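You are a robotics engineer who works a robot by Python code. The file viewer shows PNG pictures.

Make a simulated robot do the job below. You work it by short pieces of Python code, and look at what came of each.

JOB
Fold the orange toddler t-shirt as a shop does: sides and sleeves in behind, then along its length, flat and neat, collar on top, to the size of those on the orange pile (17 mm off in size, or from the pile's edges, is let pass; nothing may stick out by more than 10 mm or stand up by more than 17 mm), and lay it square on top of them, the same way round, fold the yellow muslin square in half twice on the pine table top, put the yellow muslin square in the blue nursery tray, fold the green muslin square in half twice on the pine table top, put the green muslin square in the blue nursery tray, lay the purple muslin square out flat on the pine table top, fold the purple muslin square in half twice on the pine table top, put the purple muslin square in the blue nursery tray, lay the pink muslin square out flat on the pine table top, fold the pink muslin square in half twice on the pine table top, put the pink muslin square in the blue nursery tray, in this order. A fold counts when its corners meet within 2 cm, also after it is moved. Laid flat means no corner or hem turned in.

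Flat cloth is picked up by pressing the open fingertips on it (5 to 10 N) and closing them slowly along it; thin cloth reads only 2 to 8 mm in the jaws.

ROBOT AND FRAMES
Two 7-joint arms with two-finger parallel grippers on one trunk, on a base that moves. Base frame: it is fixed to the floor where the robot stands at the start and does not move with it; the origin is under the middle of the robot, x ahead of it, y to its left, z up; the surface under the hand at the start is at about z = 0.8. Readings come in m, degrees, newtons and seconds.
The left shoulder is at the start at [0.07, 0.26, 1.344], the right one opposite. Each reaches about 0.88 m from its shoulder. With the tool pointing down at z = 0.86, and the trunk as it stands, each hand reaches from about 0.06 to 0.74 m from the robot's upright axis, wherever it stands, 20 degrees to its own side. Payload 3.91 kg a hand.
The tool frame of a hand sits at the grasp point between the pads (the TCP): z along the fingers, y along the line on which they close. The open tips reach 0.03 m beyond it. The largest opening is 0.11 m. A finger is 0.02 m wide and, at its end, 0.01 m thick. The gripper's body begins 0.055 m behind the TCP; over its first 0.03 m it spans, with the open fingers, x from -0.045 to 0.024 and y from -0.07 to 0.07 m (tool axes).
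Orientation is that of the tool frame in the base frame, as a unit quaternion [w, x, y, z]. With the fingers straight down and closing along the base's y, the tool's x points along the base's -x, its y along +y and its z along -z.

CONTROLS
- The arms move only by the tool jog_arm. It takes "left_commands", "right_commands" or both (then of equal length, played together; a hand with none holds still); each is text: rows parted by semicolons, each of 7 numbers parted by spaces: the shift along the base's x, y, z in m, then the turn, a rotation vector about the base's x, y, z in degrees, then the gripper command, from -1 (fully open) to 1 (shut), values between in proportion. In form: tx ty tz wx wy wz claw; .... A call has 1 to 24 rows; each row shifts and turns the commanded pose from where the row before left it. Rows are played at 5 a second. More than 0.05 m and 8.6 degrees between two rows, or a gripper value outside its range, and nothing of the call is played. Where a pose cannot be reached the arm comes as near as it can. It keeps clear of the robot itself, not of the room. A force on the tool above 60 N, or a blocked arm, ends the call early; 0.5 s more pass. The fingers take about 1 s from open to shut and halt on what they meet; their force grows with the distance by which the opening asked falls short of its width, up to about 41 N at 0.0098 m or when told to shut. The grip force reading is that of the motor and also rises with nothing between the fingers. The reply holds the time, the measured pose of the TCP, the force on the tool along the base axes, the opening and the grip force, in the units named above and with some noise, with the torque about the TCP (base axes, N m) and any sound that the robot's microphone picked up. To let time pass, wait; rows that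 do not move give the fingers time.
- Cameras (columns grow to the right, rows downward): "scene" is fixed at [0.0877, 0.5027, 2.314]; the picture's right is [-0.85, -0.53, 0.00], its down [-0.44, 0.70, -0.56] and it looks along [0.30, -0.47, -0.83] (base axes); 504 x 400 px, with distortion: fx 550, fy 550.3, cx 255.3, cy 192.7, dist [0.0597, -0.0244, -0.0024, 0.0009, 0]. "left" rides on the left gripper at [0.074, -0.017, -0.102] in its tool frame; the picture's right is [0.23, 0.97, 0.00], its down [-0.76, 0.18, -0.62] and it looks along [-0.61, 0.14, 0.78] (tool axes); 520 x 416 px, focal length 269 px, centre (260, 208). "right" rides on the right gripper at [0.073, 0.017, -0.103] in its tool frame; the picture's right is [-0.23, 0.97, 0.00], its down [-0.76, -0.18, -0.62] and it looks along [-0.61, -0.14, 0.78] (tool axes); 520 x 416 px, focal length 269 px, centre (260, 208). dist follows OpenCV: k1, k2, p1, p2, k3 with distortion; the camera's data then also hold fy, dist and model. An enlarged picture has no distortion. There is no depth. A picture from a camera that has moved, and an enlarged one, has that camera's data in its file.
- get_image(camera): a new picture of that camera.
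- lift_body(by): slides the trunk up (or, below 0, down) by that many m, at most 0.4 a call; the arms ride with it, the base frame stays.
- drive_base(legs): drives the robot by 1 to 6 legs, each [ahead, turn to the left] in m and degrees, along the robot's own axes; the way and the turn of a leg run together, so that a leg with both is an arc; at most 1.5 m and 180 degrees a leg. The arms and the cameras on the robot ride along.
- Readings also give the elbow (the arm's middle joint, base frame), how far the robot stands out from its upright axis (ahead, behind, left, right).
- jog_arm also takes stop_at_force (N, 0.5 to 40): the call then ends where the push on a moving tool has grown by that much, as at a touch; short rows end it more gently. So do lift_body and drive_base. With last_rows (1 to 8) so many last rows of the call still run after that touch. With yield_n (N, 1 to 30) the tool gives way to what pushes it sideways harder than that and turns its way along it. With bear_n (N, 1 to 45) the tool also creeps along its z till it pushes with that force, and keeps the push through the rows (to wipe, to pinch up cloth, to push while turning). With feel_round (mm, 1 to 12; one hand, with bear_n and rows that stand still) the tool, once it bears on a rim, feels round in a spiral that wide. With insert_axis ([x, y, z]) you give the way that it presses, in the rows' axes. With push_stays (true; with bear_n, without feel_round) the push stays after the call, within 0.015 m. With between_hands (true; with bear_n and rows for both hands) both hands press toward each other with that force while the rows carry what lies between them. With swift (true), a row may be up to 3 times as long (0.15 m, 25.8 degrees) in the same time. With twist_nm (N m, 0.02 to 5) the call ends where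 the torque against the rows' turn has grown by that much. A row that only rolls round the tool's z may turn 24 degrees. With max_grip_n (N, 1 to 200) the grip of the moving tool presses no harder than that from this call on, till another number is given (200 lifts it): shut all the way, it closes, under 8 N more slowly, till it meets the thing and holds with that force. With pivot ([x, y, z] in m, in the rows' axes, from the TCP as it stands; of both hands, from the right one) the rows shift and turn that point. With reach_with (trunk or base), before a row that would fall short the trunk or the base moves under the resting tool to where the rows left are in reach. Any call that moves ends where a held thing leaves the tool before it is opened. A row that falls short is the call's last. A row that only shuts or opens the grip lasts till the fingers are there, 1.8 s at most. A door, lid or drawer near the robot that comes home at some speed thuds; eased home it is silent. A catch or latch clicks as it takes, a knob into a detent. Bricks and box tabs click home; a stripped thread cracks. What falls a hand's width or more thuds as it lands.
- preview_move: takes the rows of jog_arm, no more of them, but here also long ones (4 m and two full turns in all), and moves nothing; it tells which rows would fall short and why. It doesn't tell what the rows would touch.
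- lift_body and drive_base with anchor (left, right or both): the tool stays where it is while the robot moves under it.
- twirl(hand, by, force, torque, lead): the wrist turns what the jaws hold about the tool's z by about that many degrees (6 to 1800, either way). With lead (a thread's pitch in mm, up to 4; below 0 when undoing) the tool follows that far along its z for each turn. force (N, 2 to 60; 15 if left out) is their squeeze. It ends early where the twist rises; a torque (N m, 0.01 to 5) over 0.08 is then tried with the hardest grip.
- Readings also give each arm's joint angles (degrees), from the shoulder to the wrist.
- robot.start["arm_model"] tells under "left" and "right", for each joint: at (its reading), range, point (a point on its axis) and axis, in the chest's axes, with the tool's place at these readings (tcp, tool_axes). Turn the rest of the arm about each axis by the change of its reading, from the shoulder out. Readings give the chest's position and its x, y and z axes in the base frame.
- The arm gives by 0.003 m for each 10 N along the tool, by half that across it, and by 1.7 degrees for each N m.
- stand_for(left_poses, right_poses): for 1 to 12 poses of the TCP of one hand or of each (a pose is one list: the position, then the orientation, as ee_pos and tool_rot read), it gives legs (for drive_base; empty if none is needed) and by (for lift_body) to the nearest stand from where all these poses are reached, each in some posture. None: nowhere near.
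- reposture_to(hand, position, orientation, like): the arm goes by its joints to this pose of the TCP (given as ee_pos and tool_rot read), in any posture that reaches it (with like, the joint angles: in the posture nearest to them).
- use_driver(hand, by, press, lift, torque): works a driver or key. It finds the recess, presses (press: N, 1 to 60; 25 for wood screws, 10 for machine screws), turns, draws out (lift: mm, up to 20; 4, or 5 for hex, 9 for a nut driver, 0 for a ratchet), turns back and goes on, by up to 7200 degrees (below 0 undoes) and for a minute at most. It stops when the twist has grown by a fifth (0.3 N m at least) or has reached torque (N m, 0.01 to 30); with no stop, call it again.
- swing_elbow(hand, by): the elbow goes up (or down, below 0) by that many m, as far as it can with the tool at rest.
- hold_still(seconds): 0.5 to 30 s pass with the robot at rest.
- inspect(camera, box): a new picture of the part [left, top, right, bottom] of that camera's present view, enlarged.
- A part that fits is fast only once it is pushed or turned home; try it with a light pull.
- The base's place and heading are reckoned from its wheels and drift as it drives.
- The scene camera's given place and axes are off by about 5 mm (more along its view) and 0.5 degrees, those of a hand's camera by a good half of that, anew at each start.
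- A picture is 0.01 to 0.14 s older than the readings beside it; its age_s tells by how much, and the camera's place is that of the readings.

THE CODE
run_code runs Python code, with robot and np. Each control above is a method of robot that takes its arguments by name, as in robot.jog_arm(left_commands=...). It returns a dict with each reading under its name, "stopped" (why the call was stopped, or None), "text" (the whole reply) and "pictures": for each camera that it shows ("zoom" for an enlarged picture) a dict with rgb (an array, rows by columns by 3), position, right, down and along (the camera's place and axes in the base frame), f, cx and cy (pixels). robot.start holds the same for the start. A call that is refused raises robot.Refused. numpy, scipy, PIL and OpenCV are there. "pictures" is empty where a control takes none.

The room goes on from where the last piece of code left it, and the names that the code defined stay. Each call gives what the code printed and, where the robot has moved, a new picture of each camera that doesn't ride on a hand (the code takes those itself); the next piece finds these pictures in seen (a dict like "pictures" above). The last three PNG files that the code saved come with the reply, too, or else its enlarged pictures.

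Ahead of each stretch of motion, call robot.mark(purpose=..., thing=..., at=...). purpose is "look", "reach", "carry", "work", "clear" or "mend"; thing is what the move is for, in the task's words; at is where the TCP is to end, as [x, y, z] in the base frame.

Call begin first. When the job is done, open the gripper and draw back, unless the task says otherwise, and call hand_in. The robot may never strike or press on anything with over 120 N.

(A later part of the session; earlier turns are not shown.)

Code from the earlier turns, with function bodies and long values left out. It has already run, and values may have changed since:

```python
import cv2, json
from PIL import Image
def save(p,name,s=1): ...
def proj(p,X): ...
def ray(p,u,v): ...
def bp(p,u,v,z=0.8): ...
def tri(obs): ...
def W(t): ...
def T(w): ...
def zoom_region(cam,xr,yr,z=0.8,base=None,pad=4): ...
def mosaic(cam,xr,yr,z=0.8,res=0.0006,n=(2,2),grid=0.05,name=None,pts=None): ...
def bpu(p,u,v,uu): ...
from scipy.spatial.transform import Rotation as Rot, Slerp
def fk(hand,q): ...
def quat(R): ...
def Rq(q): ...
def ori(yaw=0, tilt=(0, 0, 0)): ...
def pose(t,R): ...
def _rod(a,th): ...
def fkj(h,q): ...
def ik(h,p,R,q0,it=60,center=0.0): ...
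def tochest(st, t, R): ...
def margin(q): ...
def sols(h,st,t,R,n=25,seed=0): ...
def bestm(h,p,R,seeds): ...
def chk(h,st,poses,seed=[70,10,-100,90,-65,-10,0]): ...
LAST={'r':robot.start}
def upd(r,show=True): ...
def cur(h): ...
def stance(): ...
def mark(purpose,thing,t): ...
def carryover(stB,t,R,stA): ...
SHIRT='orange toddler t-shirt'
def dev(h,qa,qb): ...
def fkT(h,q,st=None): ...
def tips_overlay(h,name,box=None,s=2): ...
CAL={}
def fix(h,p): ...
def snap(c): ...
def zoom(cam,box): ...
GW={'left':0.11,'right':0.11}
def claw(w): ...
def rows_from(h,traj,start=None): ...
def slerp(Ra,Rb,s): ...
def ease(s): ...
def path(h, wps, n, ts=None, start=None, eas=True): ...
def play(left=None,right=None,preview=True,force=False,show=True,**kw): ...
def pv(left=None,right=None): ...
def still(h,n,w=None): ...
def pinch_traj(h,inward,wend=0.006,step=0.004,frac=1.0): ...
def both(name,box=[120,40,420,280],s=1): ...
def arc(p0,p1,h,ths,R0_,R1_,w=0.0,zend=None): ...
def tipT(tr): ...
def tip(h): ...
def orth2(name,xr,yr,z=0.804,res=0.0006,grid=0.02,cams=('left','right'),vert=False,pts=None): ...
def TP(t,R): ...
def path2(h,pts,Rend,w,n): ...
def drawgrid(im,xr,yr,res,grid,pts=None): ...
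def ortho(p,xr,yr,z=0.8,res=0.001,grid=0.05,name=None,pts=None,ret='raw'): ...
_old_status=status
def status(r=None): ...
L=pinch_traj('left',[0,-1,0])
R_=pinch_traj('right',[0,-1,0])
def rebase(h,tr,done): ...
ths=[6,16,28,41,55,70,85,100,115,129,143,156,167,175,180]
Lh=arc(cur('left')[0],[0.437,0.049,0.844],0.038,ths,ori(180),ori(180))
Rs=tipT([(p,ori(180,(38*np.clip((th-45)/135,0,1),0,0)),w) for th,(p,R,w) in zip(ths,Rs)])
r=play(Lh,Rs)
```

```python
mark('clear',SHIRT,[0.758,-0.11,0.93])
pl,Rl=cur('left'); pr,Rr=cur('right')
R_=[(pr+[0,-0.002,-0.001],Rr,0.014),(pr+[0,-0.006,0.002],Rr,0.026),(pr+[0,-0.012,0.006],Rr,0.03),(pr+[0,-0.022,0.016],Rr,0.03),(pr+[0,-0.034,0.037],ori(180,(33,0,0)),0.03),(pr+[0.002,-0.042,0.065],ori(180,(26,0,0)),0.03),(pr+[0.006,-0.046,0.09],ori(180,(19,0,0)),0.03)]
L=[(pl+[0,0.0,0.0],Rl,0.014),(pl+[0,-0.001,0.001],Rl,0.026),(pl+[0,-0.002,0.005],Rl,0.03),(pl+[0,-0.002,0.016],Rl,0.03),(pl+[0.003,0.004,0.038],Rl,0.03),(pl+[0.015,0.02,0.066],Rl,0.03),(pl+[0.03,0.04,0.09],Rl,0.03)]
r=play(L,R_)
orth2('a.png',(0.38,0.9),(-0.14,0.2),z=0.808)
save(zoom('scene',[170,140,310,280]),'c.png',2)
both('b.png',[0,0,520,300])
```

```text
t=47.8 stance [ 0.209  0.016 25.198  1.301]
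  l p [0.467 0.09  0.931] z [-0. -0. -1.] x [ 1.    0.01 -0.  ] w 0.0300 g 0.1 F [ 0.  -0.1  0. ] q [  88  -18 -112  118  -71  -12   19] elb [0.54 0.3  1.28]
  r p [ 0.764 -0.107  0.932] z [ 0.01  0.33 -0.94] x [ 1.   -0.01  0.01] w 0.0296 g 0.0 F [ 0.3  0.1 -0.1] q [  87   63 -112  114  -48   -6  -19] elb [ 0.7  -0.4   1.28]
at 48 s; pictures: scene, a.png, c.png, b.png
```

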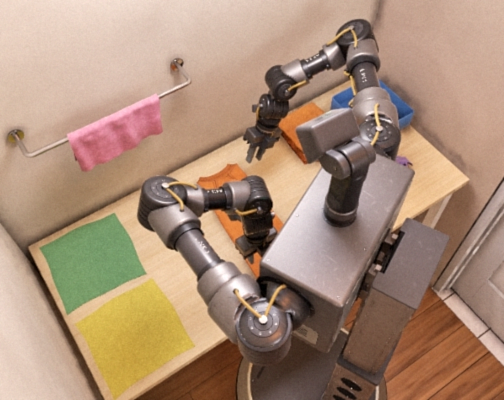

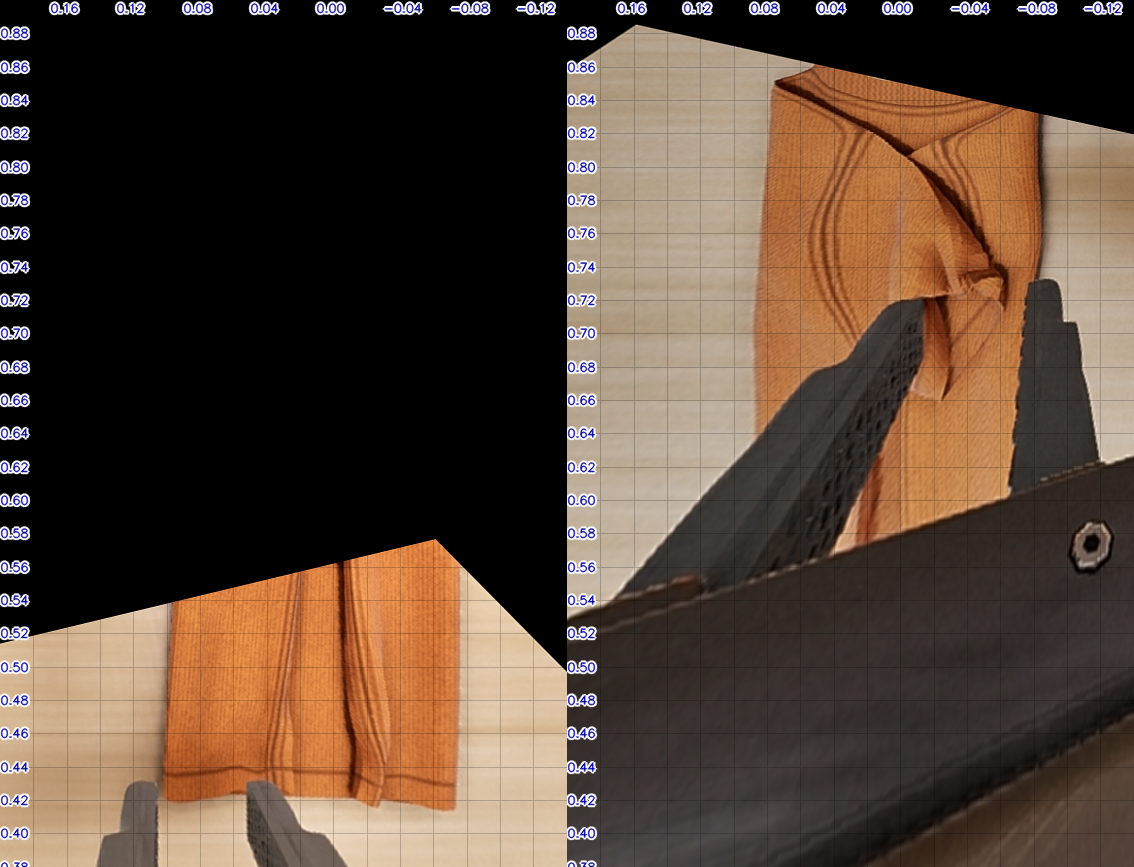

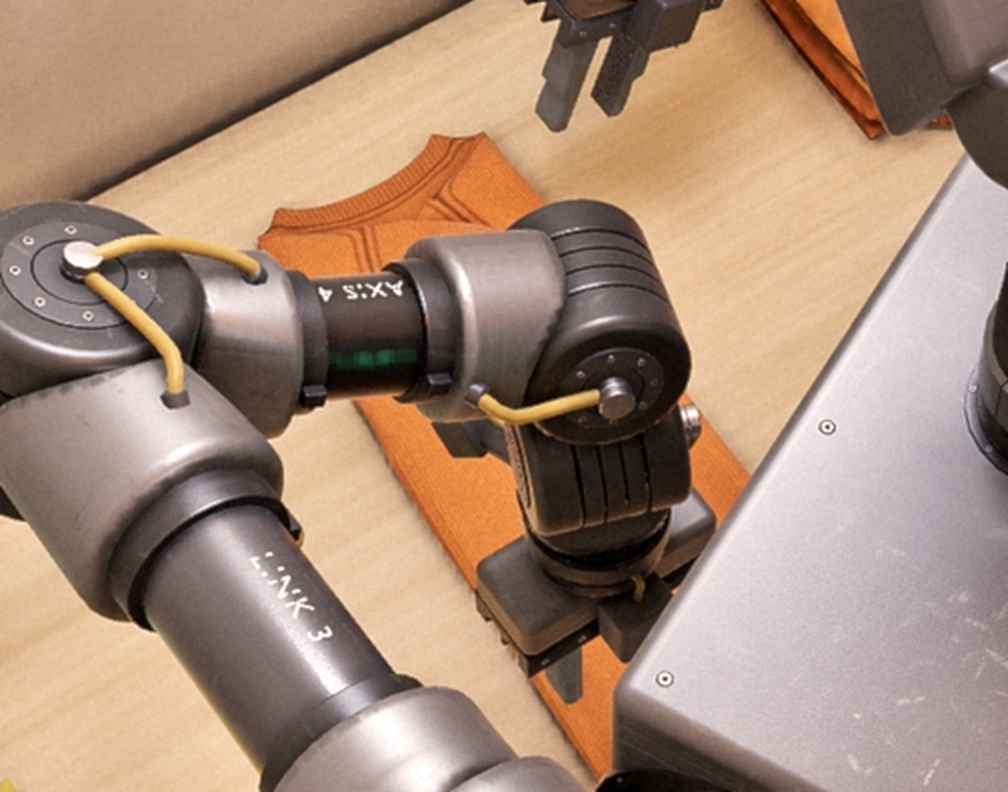

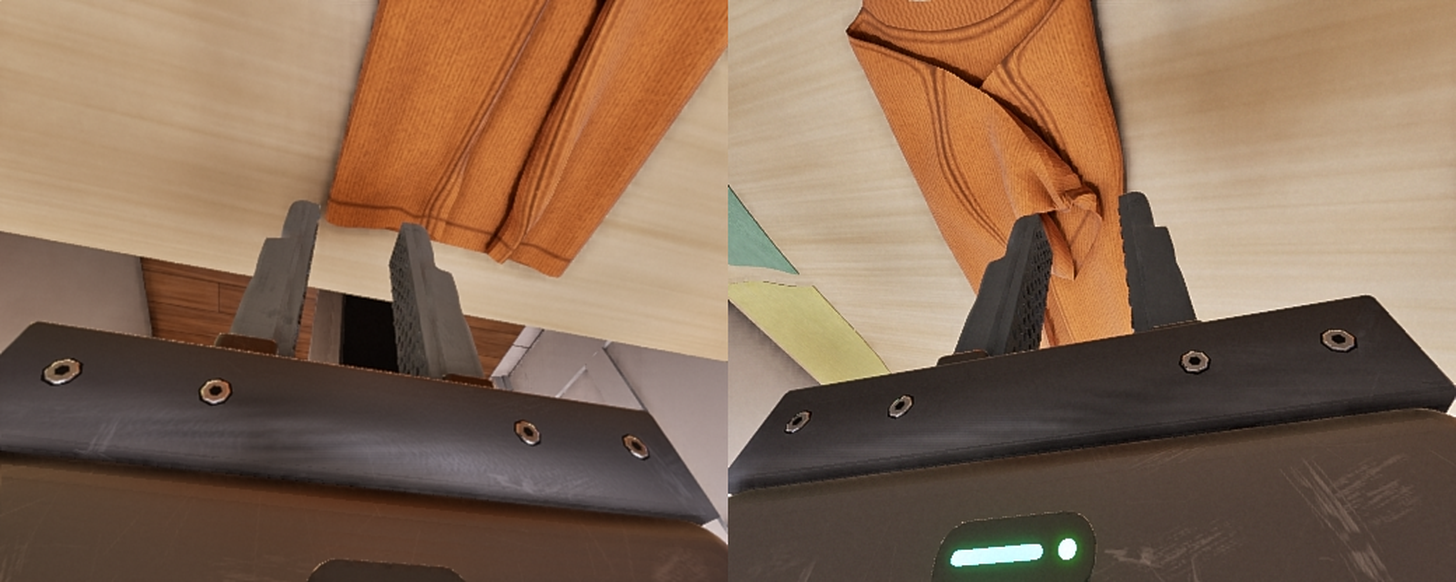

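```python
SC_OFF=np.array([-0.011,0.001,0])  # scene camera correction in table axes (first guess)
def fix(h,p):
    p=dict(p)
    if h in CAL: p['position']=np.array(p['position'])+Rq(LAST['r'][h+'_tool_rot'])@CAL[h]
    elif h=='scene': p['position']=np.array(p['position'])+W(SC_OFF)
    return p
a=mosaic('scene',(0.62,0.92),(-0.14,0.14),z=0.808,res=0.0004,n=(1,1))
b=mosaic('right',(0.62,0.92),(-0.14,0.14),z=0.808,res=0.0004,n=(1,1))
Image.fromarray(np.hstack([drawgrid(x,(0.62,0.92),(-0.14,0.14),0.0004,0.02) for x in (a,b)])).save('a.png')
a=mosaic('scene',(0.64,0.96),(-0.52,-0.24),z=0.835,res=0.0004,n=(1,1),grid=0.02,name='b.png')
```

```text
at 48 s; pictures: a.png, b.png
```

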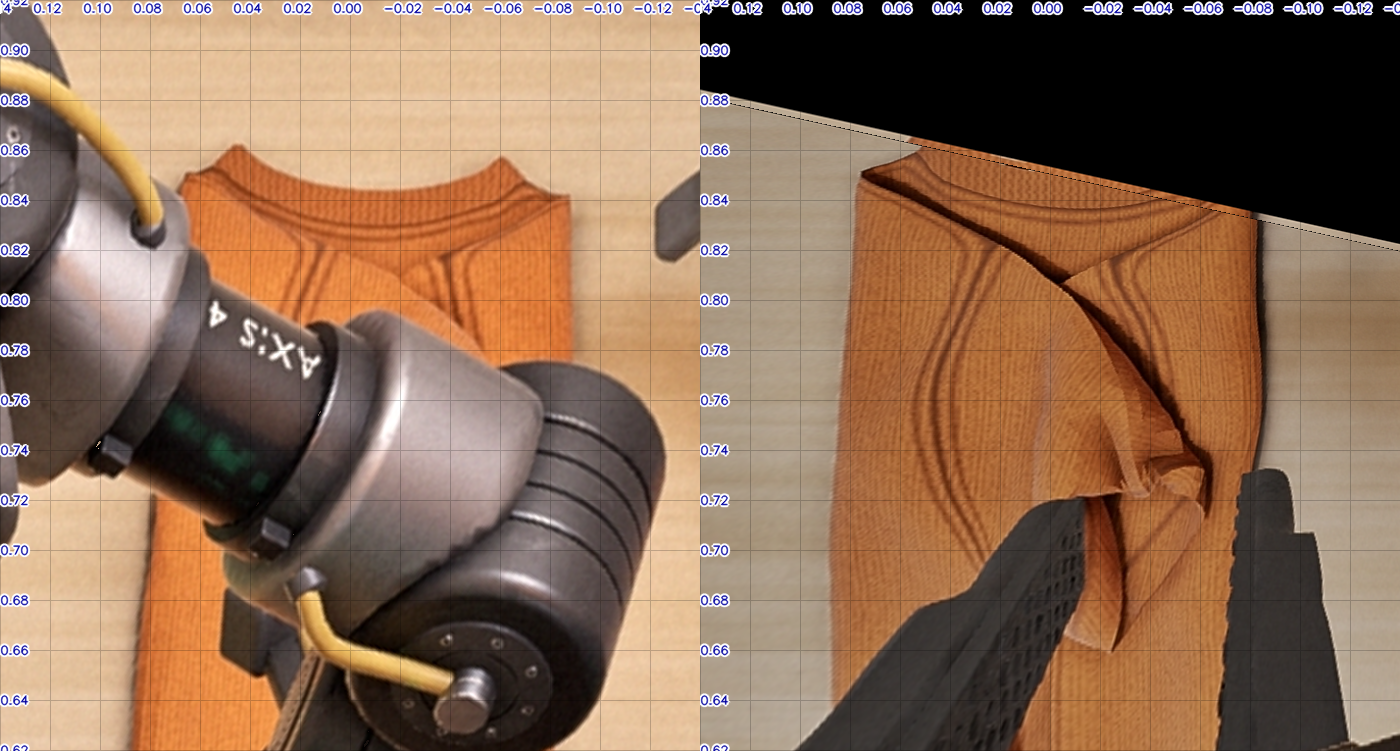

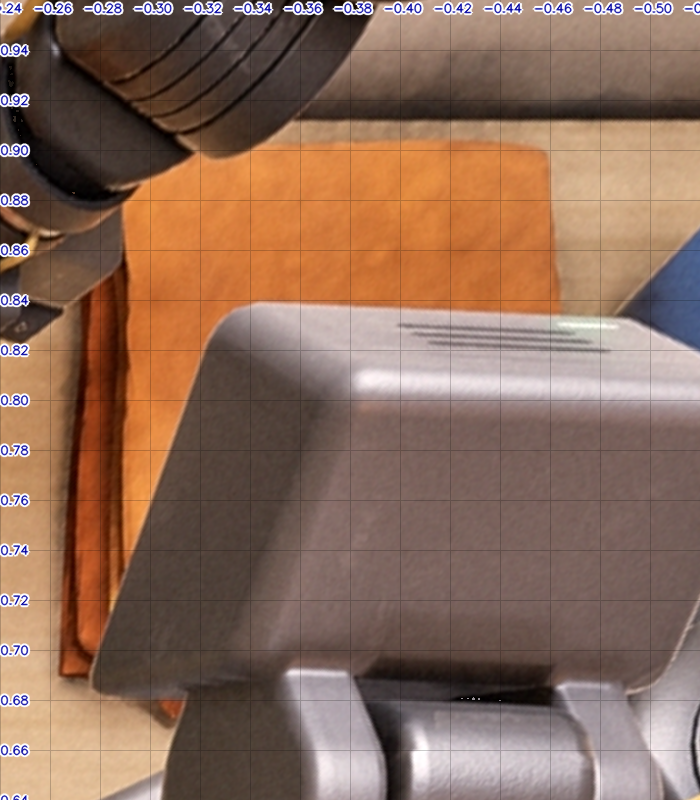

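```python
mark('mend',SHIRT,[0.785,-0.0125,0.835])
Rs_=ori(180,(0.9,0,0))
r=play(right=path('right',[([0.782,-0.025,0.895],Rs_,0.065),([0.786,-0.0125,0.842],None,None)],7))
r=play(right=still('right',6),bear_n=3)
print(T(r['right_wrist_torque']))
p=zoom('right',[60,0,460,300]); save(p,'a.png',2)
orth2('b.png',(0.6,0.9),(-0.14,0.14),z=0.808,res=0.0004,cams=('right',))
```

```text
t=50.9 stance [ 0.209  0.017 25.198  1.3  ]
  l p [0.467 0.09  0.931] z [-0. -0. -1.] x [ 1.    0.01 -0.  ] w 0.0300 g 0.0 F [ 0.2 -0.1 -0.1] q [  88  -18 -112  118  -71  -12   20] elb [0.54 0.3  1.28]
  r p [ 0.786 -0.013  0.843] z [-0.    0.01 -1.  ] x [ 1.  0. -0.] w 0.0650 g 0.1 F [0.3 0.1 0.2] q [  81   32 -117   90  -58   -7   -8] elb [ 0.76 -0.21  1.23]
  * left_mean force : [0.04, -0.13, -0.12]
  * right_mean force : [0.25, -0.03, 0.35]
t=52.3 stance [ 0.209  0.017 25.198  1.3  ]
  l p [0.467 0.09  0.931] z [-0. -0. -1.] x [ 1.    0.01 -0.  ] w 0.0300 g 0.0 F [ 0.1 -0.1 -0.1] q [  88  -18 -112  118  -71  -12   20] elb [0.54 0.3  1.28]
  r p [ 0.786 -0.013  0.837] z [-0.    0.01 -1.  ] x [ 1.  0. -0.] w 0.0650 g 0.1 F [ 0.1 -0.1  1.3] q [  80   32 -117   89  -57   -7   -8] elb [ 0.76 -0.21  1.23]
[0.043 0.052 0.   ]
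at 52 s; pictures: scene, a.png, b.png
```

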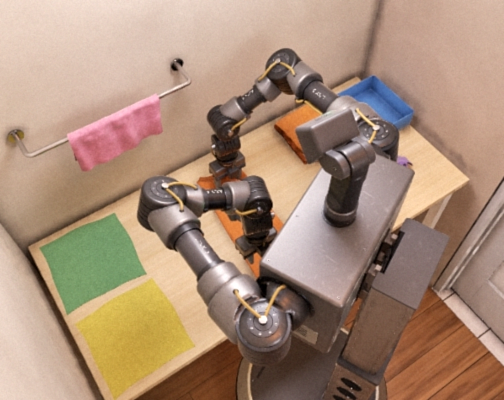

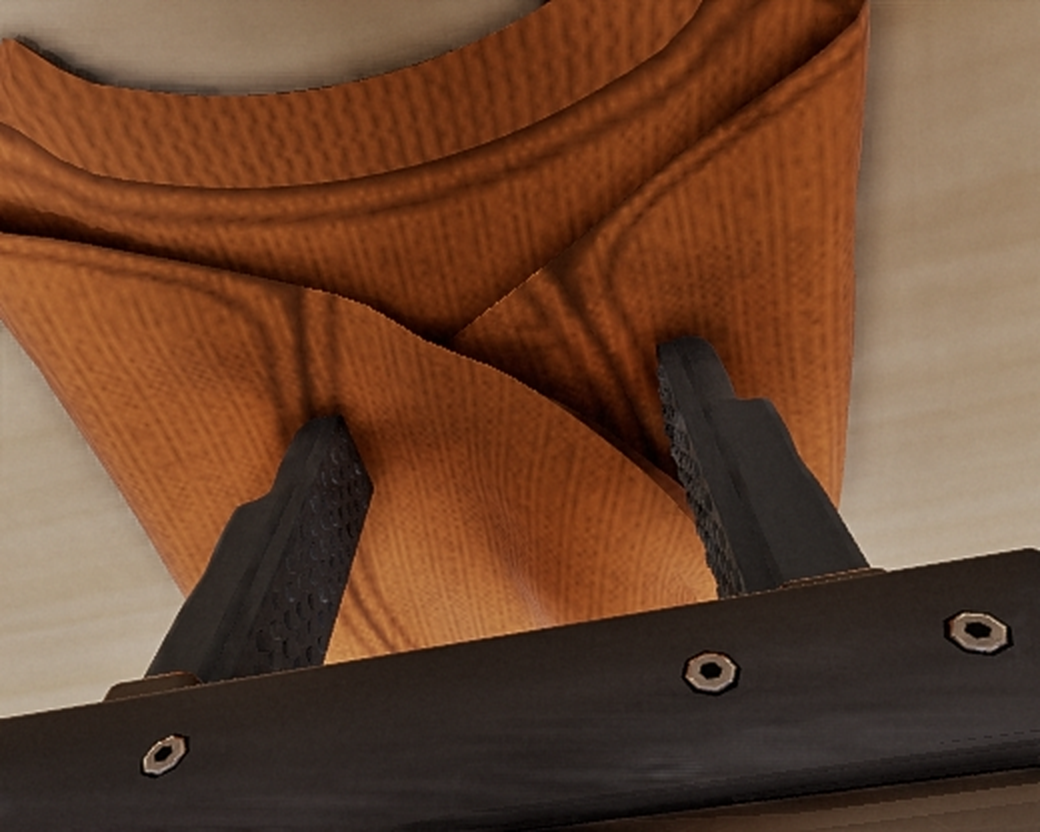

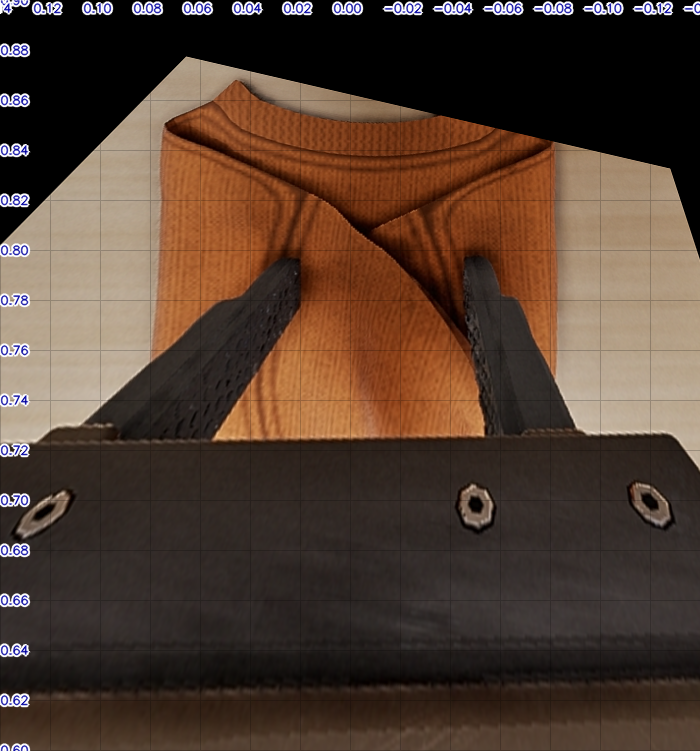

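```python
p0,_=cur('right'); Rs_=ori(180,(1.9,0,0))
r=play(right=[(p0,Rs_,0.065)]*4,bear_n=2.5)
print(T(r['right_wrist_torque']),T(r['right_ft_force']))
p0,R_=cur('right')
mark('mend',SHIRT,p0+[0,0.005,0])
tr=[(p0+[0,0.00125*(i+1),0],R_,0.065+0.006*(i+1)) for i in range(4)]
r=play(right=tr+[tr[-1]],bear_n=2.5)
print(T(r['right_wrist_torque']),T(r['right_ft_force']))
p=zoom('right',[20,0,460,300]); save(p,'a.png',2)
orth2('b.png',(0.7,0.9),(-0.14,0.14),z=0.808,res=0.0004,cams=('right','scene'))
```

```text
* left_mean force : [0.04, -0.11, -0.13]
  * right_mean force : [0.42, -0.4, 2.0]
t=53.3 stance [ 0.209  0.016 25.198  1.3  ]
  l p [0.467 0.09  0.931] z [-0. -0. -1.] x [ 1.    0.01 -0.  ] w 0.0300 g 0.0 F [ 0.  -0.1 -0.1] q [  88  -18 -112  118  -71  -12   20] elb [0.54 0.3  1.28]
  r p [ 0.786 -0.013  0.837] z [-0.    0.03 -1.  ] x [ 1.  0. -0.] w 0.0650 g 0.1 F [ 0.9 -0.3  2. ] q [  80   33 -116   90  -56   -8   -9] elb [ 0.75 -0.22  1.23]
[-0.044  0.024  0.02 ] [ 0.884 -0.263  2.   ]
t=54.5 stance [ 0.209  0.017 25.198  1.3  ]
  l p [0.467 0.09  0.931] z [-0. -0. -1.] x [ 1.    0.01 -0.  ] w 0.0300 g 0.0 F [ 0.  -0.1 -0.1] q [  88  -18 -112  118  -71  -12   20] elb [0.54 0.3  1.28]
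  r p [ 0.786 -0.008  0.837] z [-0.    0.03 -1.  ] x [ 1.  0. -0.] w 0.0887 g 0.0 F [-0.4 -0.5  1.9] q [  80   32 -116   89  -57   -8   -8] elb [ 0.76 -0.21  1.23]
[-0.053  0.02  -0.02 ] [-0.426 -0.518  1.9  ]
at 55 s; pictures: scene, a.png, b.png
```

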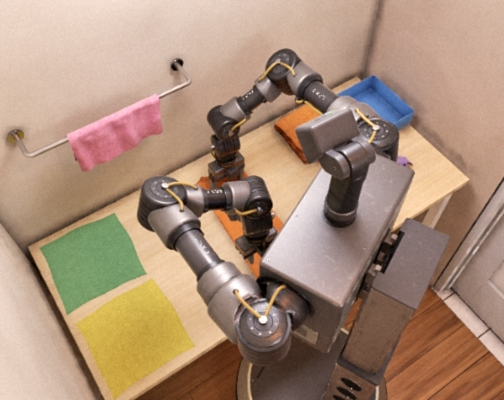

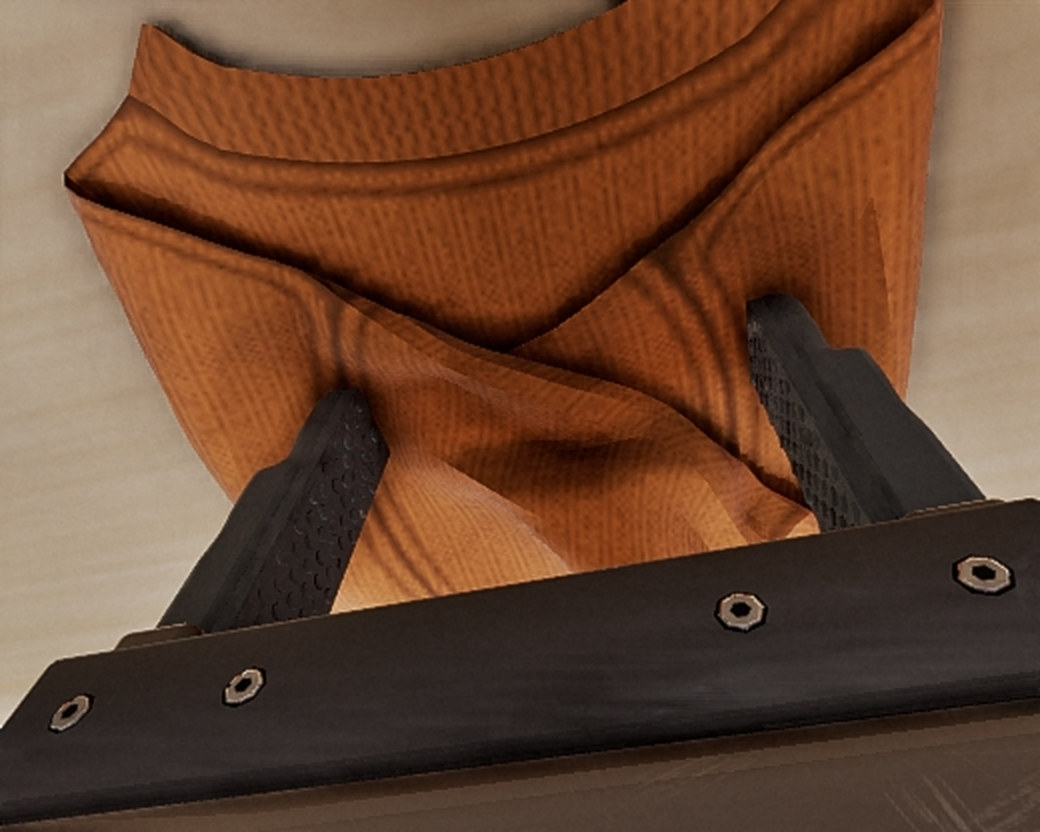

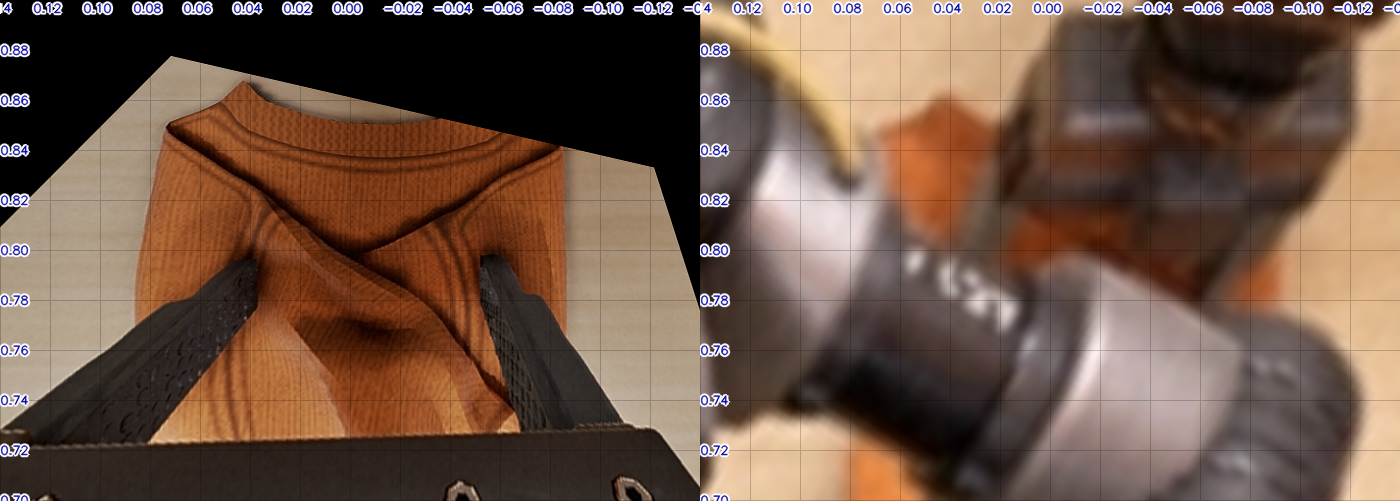

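```python
p0,_=cur('right'); R_=ori(180,(1.2,0,0))
tr=[(p0+[0.001*(i+1),0.003*(i+1),0],R_,0.089+0.006*(i+1)) for i in range(2)]
r=play(right=tr+[tr[-1]]*2,bear_n=2.5)
p0,_=cur('right')
mark('clear',SHIRT,p0+[0,-0.02,0.1])
r=play(right=path('right',[(p0+[0,0,0.03],ori(180),None),(p0+[0.0,-0.02,0.11],None,None)],5))
p=snap('right'); save(p,'a.png',2)
orth2('b.png',(0.56,0.9),(-0.14,0.14),z=0.808,res=0.0004,cams=('right','scene'))
```

```text
* left_mean force : [0.07, -0.07, -0.22]
  * right_mean force : [-0.54, -0.54, 2.2]
t=55.7 stance [ 0.209  0.016 25.192  1.3  ]
  l p [0.467 0.09  0.931] z [-0. -0. -1.] x [ 1.    0.01 -0.  ] w 0.0300 g 0.0 F [ 0.1 -0.1 -0.2] q [  88  -18 -112  118  -71  -12   20] elb [0.54 0.3  1.28]
  r p [ 0.788 -0.002  0.836] z [ 0.    0.03 -1.  ] x [ 1. -0.  0.] w 0.1011 g 0.4 F [-0.4 -0.7  3.1] q [  80   31 -116   88  -57   -8   -8] elb [ 0.76 -0.2   1.23]
t=57.3 stance [ 0.21   0.017 25.198  1.3  ]
  l p [0.467 0.09  0.931] z [-0. -0. -1.] x [ 1.    0.01 -0.  ] w 0.0300 g 0.0 F [ 0.1  0.  -0.2] q [  88  -18 -112  118  -71  -12   20] elb [0.54 0.3  1.28]
  r p [ 0.788 -0.021  0.946] z [ 0.  0. -1.] x [ 1. -0.  0.] w 0.1011 g 0.0 F [0.3 0.1 0. ] q [  92   37 -112  101  -69   -3   -1] elb [ 0.76 -0.24  1.3 ]
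at 57 s; pictures: scene, a.png, b.png
```

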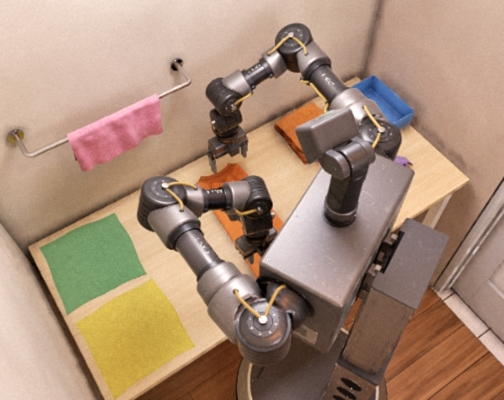

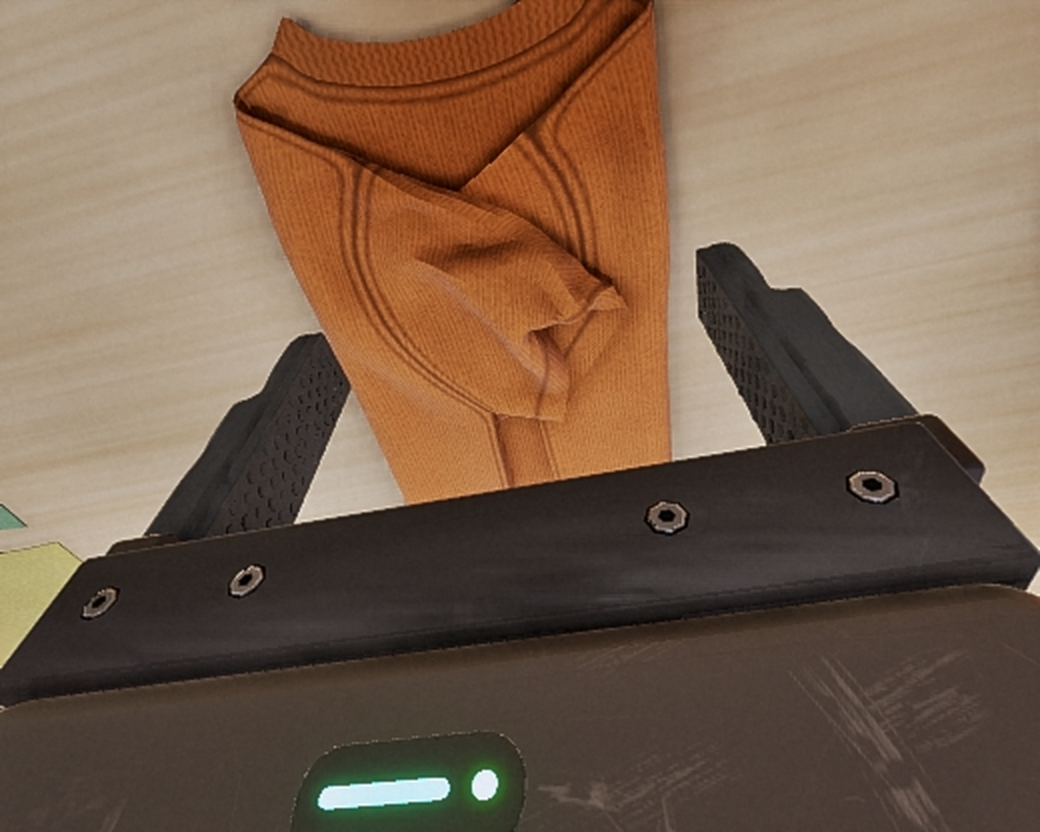

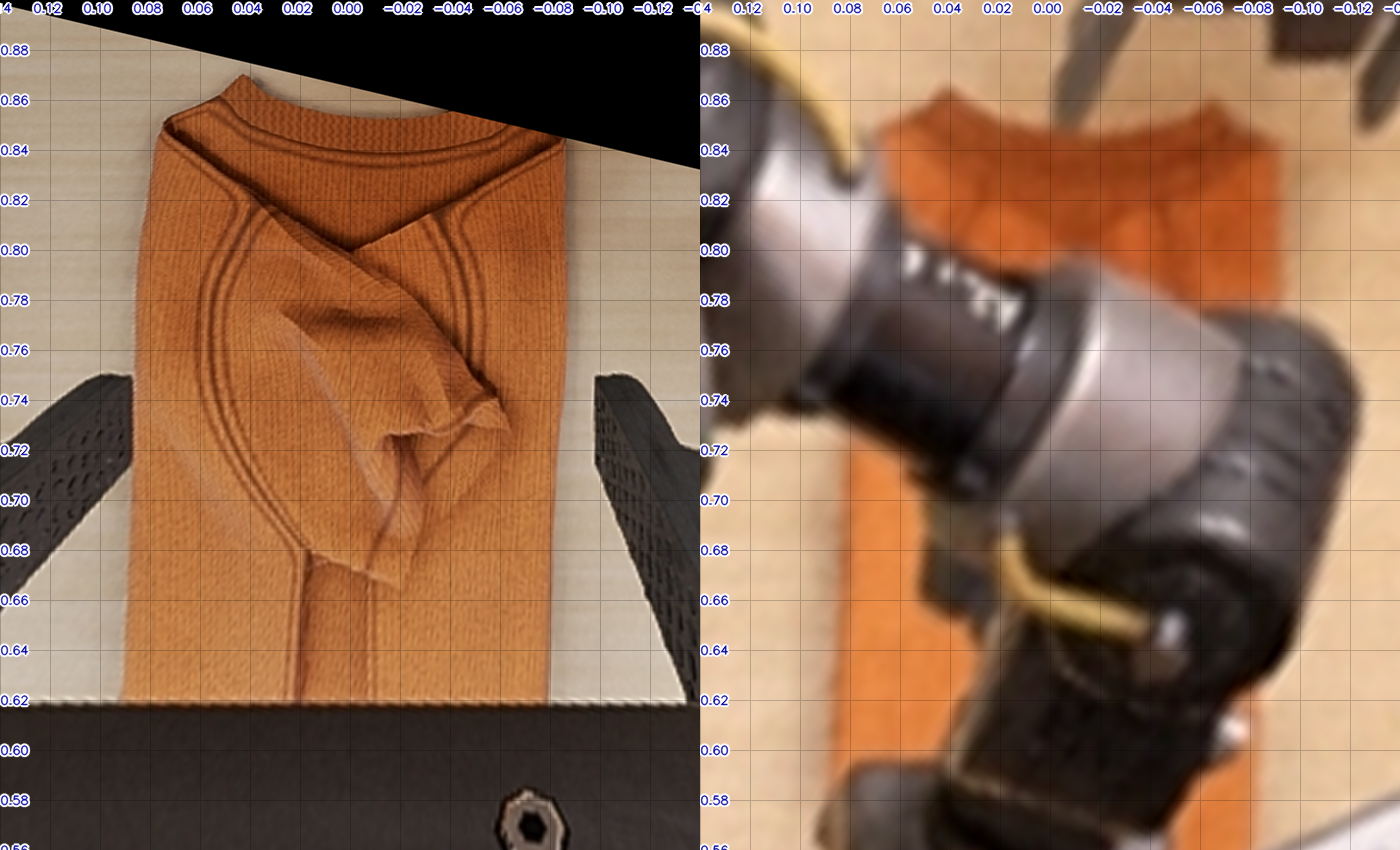

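```python
mark('reach',SHIRT,[0.43,0.075,0.89])
upd(robot.drive_base(legs=[[0,-26]]))
orth2('a.png',(0.38,0.92),(-0.14,0.14),z=0.808,res=0.0006,cams=('left','scene'))
RL=ori(270-2,(-5,0,0)); RR=ori(90-2,(5,0,0)); print(RL[:,2],RL[:,0],RR[:,2],RR[:,0])
L=path2('left',[[0.45,0.06,0.92],TP([0.43,0.076,0.86],RL)],RL,0.028,16)
R_=path2('right',[[0.52,-0.16,0.93],TP([0.43,-0.052,0.86],RR)],RR,0.028,16)
pv(L,R_)
```

```text
t=59.1 stance [ 0.21   0.018 -0.835  1.3  ]
  l p [ 0.474 -0.029  0.931] z [-0.  0. -1.] x [ 0.9  -0.43 -0.  ] w 0.0300 g 0.0 F [ 0.  -0.1 -0.2] q [  88  -18 -112  118  -71  -12   20] elb [0.63 0.12 1.28]
  r p [ 0.713 -0.271  0.945] z [-0. -0. -1.] x [ 0.9  -0.44  0.  ] w 0.1011 g 0.0 F [ 0.3  0.3 -0.3] q [  92   37 -112  101  -69   -3   -1] elb [ 0.59 -0.45  1.3 ]
[ 0.    -0.087 -0.996] [ 0.035  0.996 -0.087] [ 0.     0.087 -0.996] [-0.035 -0.996 -0.087]
right hand would fall short: row 16 (row 16: the arm would meet the other arm; short by 0.006 m and 1.0 degrees; the last pose is in reach with the trunk moved by -0.4 m; with reach_with the robot looks for a place from which the rows are in reach)
at 59 s; pictures: scene, a.png
```

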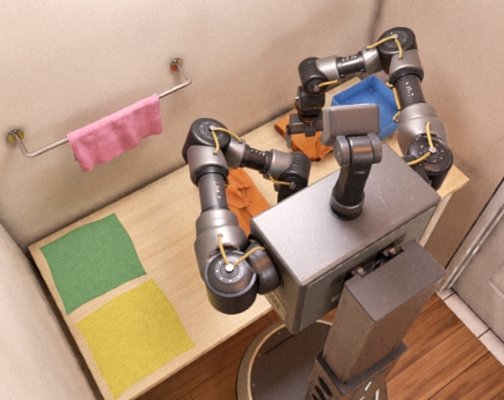

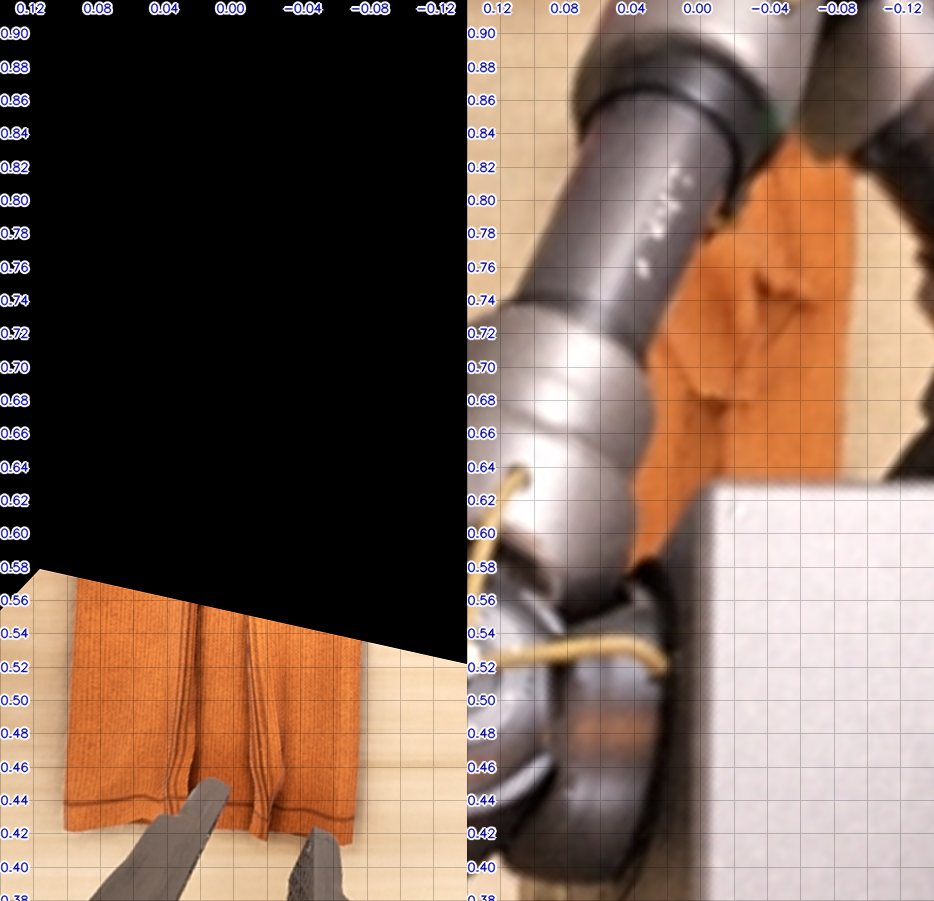

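```python
def hands(tl,pitch=0,yaw=0):
    # closing along u; cameras outward; tl = outward lean; pitch>0: fingers point away from the robot
    Rz=Rot.from_euler('z',yaw,degrees=True).as_matrix(); Ry=Rot.from_euler('y',-pitch,degrees=True).as_matrix()
    return Rz@Ry@ori(270,(-tl,0,0)), Rz@Ry@ori(90,(tl,0,0))
RL,RR=hands(8,0,-2)
L=path2('left',[[0.45,0.06,0.92],TP([0.434,0.080,0.835],RL)],RL,0.028,15)
R_=path2('right',[[0.52,-0.16,0.93],TP([0.429,-0.052,0.835],RR)],RR,0.028,15)
mark('reach',SHIRT,TP([0.434,0.080,0.835],RL))
r=play(L,R_)
if r:
    both('a.png',[120,40,420,280])
    orth2('b.png',(0.36,0.56),(-0.12,0.14),z=0.806,res=0.0004)
```

```text
Traceback (most recent call last):
  File "code38", line 10, in <module>
    r=play(L,R_)
  File "code19", line 43, in play
    r=upd(robot.jog_arm(**a,**kw),show=False)
          ~~~~~~~~~~~~~^^^^^^^^^^
Refused: row 5 steps farther than a row can; nothing moved
at 59 s; pictures: scene
```

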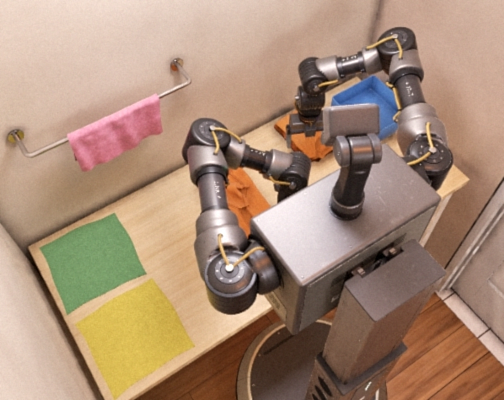

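```python
def maxstep(h,tr):
    p,R=cur(h); m=0
    for pp,RR_,w in tr:
        m=max(m,np.linalg.norm(np.array(pp)-p)/0.05,np.degrees(Rot.from_matrix(RR_@R.T).magnitude())/8.6); p,R=np.array(pp),RR_
    return m
def move(left=None,right=None,nmin=3,speed=0.93,**kw):
    # left/right: (points, Rend, w) or list of waypoints; picks the number of rows
    def mk(h,s,n):
        if s is None: return None
        return path2(h,*s,n) if isinstance(s,tuple) else path(h,s,n)
    for n in range(nmin,80):
        L,R_=mk('left',left,n),mk('right',right,n)
        if max(maxstep(h,t) for h,t in (('left',L),('right',R_)) if t)<speed: break
    return play(L,R_,**kw)
r=move(([[0.45,0.06,0.92],TP([0.434,0.080,0.835],RL)],RL,0.028),([[0.52,-0.16,0.93],TP([0.429,-0.052,0.835],RR)],RR,0.028))
if r:
    both('a.png',[120,40,420,280])
    orth2('b.png',(0.36,0.56),(-0.12,0.14),z=0.806,res=0.0004)
```

```text
t=64.1 stance [ 0.209  0.016 -0.822  1.3  ]
  l p [0.433 0.083 0.865] z [-0.   -0.13 -0.99] x [ 0.03  0.99 -0.13] w 0.0300 g 0.1 F [ 0.1 -0.1 -0.2] q [  74   -2 -125  134  -69  -40  131] elb [0.64 0.23 1.18]
  r p [ 0.428 -0.057  0.865] z [ 0.01  0.14 -0.99] x [-0.03 -0.99 -0.14] w 0.0277 g 0.0 F [ 0.2 -0.  -0.2] q [  72   -2 -123  134  -73  -41  135] elb [ 0.63 -0.21  1.17]
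at 64 s; pictures: scene, a.png, b.png
```

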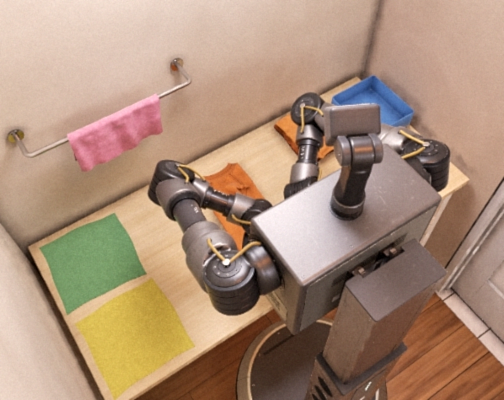

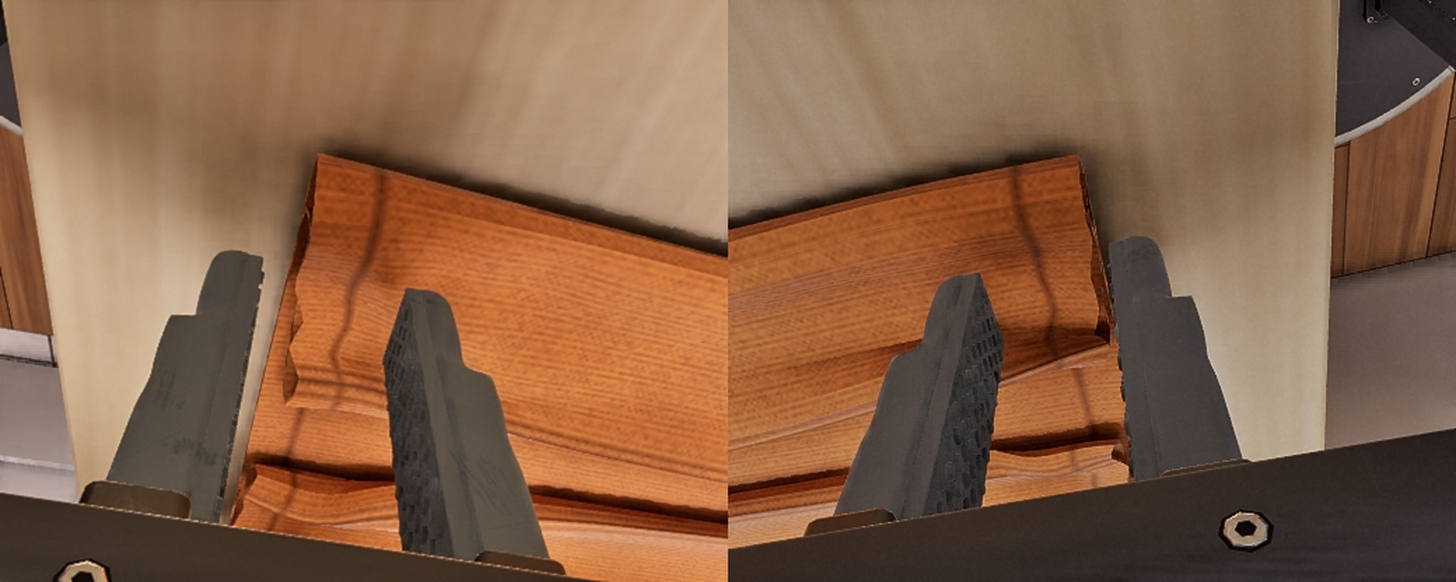

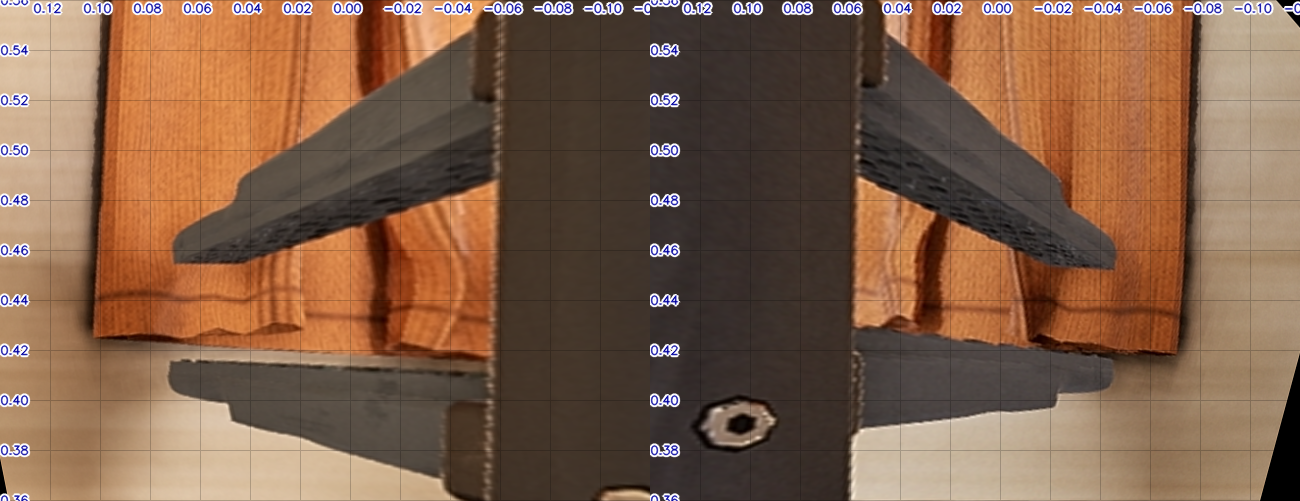

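```python
RL,RR=hands(8,8,-2)
GW['left']=0.030
mark('reach',SHIRT,TP([0.4355,0.080,0.803],RL))
r=move([(TP([0.4355,0.080,0.808],RL),RL,0.030)],[(TP([0.430,-0.052,0.808],RR),RR,0.028)],nmin=3,show=False)
r=play(still('left',5),still('right',5),bear_n=7)
print(tip('left'),tip('right'),T(r['left_wrist_torque']),T(r['right_wrist_torque']))
both('a.png',[170,90,370,250])
```

```text
* left_mean force : [0.54, -0.03, 4.12]
  * right_mean force : [-0.29, -1.04, 4.3]
t=66.4 stance [ 0.209  0.016 -0.822  1.3  ]
  l p [0.432 0.084 0.834] z [ 0.12 -0.15 -0.98] x [ 0.05  0.99 -0.14] w 0.0298 g 0.0 F [1.3 0.5 8. ] q [  70   -7 -131  131  -73  -51  137] elb [0.62 0.2  1.15]
  r p [ 0.426 -0.056  0.834] z [ 0.13  0.13 -0.98] x [-0.02 -0.99 -0.14] w 0.0276 g 0.0 F [ 0.2 -2.1  7.9] q [  70  -10 -133  131  -74  -51  144] elb [ 0.62 -0.16  1.15]
[0.436 0.08  0.804] [ 0.43  -0.052  0.804] [ 0.09   0.117 -0.04 ] [-0.09   0.179  0.04 ]
at 66 s; pictures: scene, a.png
```

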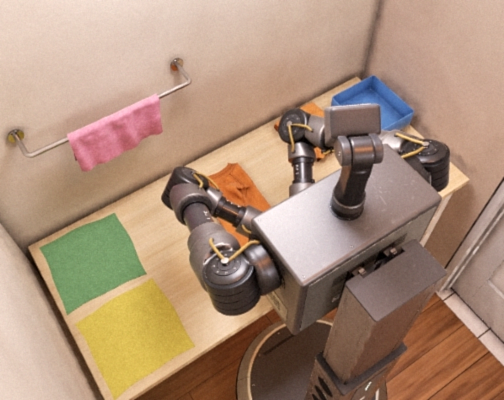

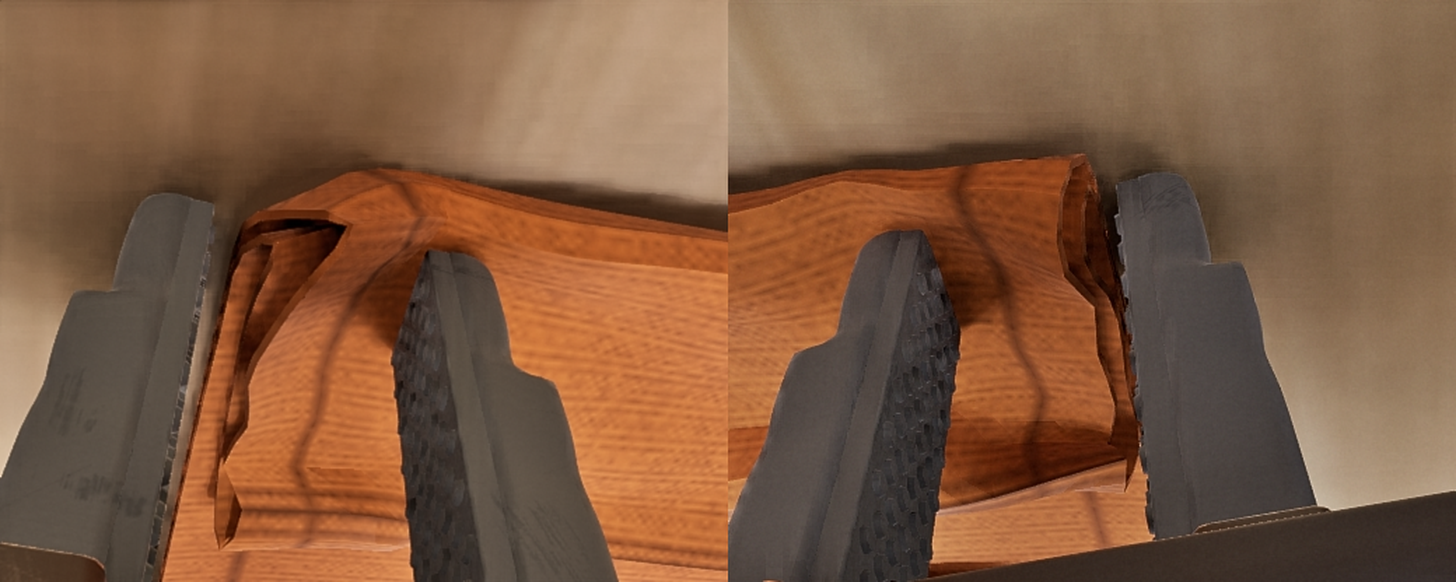

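```python
d=np.array([np.cos(np.radians(-2)),np.sin(np.radians(-2)),0])
L=pinch_traj('left',d); R_=pinch_traj('right',d)
r=play(L,R_,bear_n=7); both('a.png',[170,90,370,250]); print(tip('left'),tip('right'))
```

```text
* left_mean force : [-0.98, 1.08, 6.99]
  * right_mean force : [-1.71, 0.5, 6.73]
t=71.5 stance [ 0.208  0.017 -0.822  1.3  ]
  l p [0.444 0.083 0.833] z [ 0.13 -0.15 -0.98] x [ 0.05  0.99 -0.14] w 0.0032 g 41.1 F [-1.4  0.8  7.2] q [  70   -5 -130  129  -72  -51  133] elb [0.63 0.21 1.15]
  r p [ 0.437 -0.056  0.834] z [ 0.14  0.14 -0.98] x [-0.02 -0.99 -0.14] w 0.0047 g 8.4 F [-1.7 -0.3  6.8] q [  70   -7 -132  130  -72  -51  139] elb [ 0.62 -0.18  1.16]
[0.448 0.078 0.804] [ 0.441 -0.051  0.804]
at 72 s; pictures: scene, a.png
```

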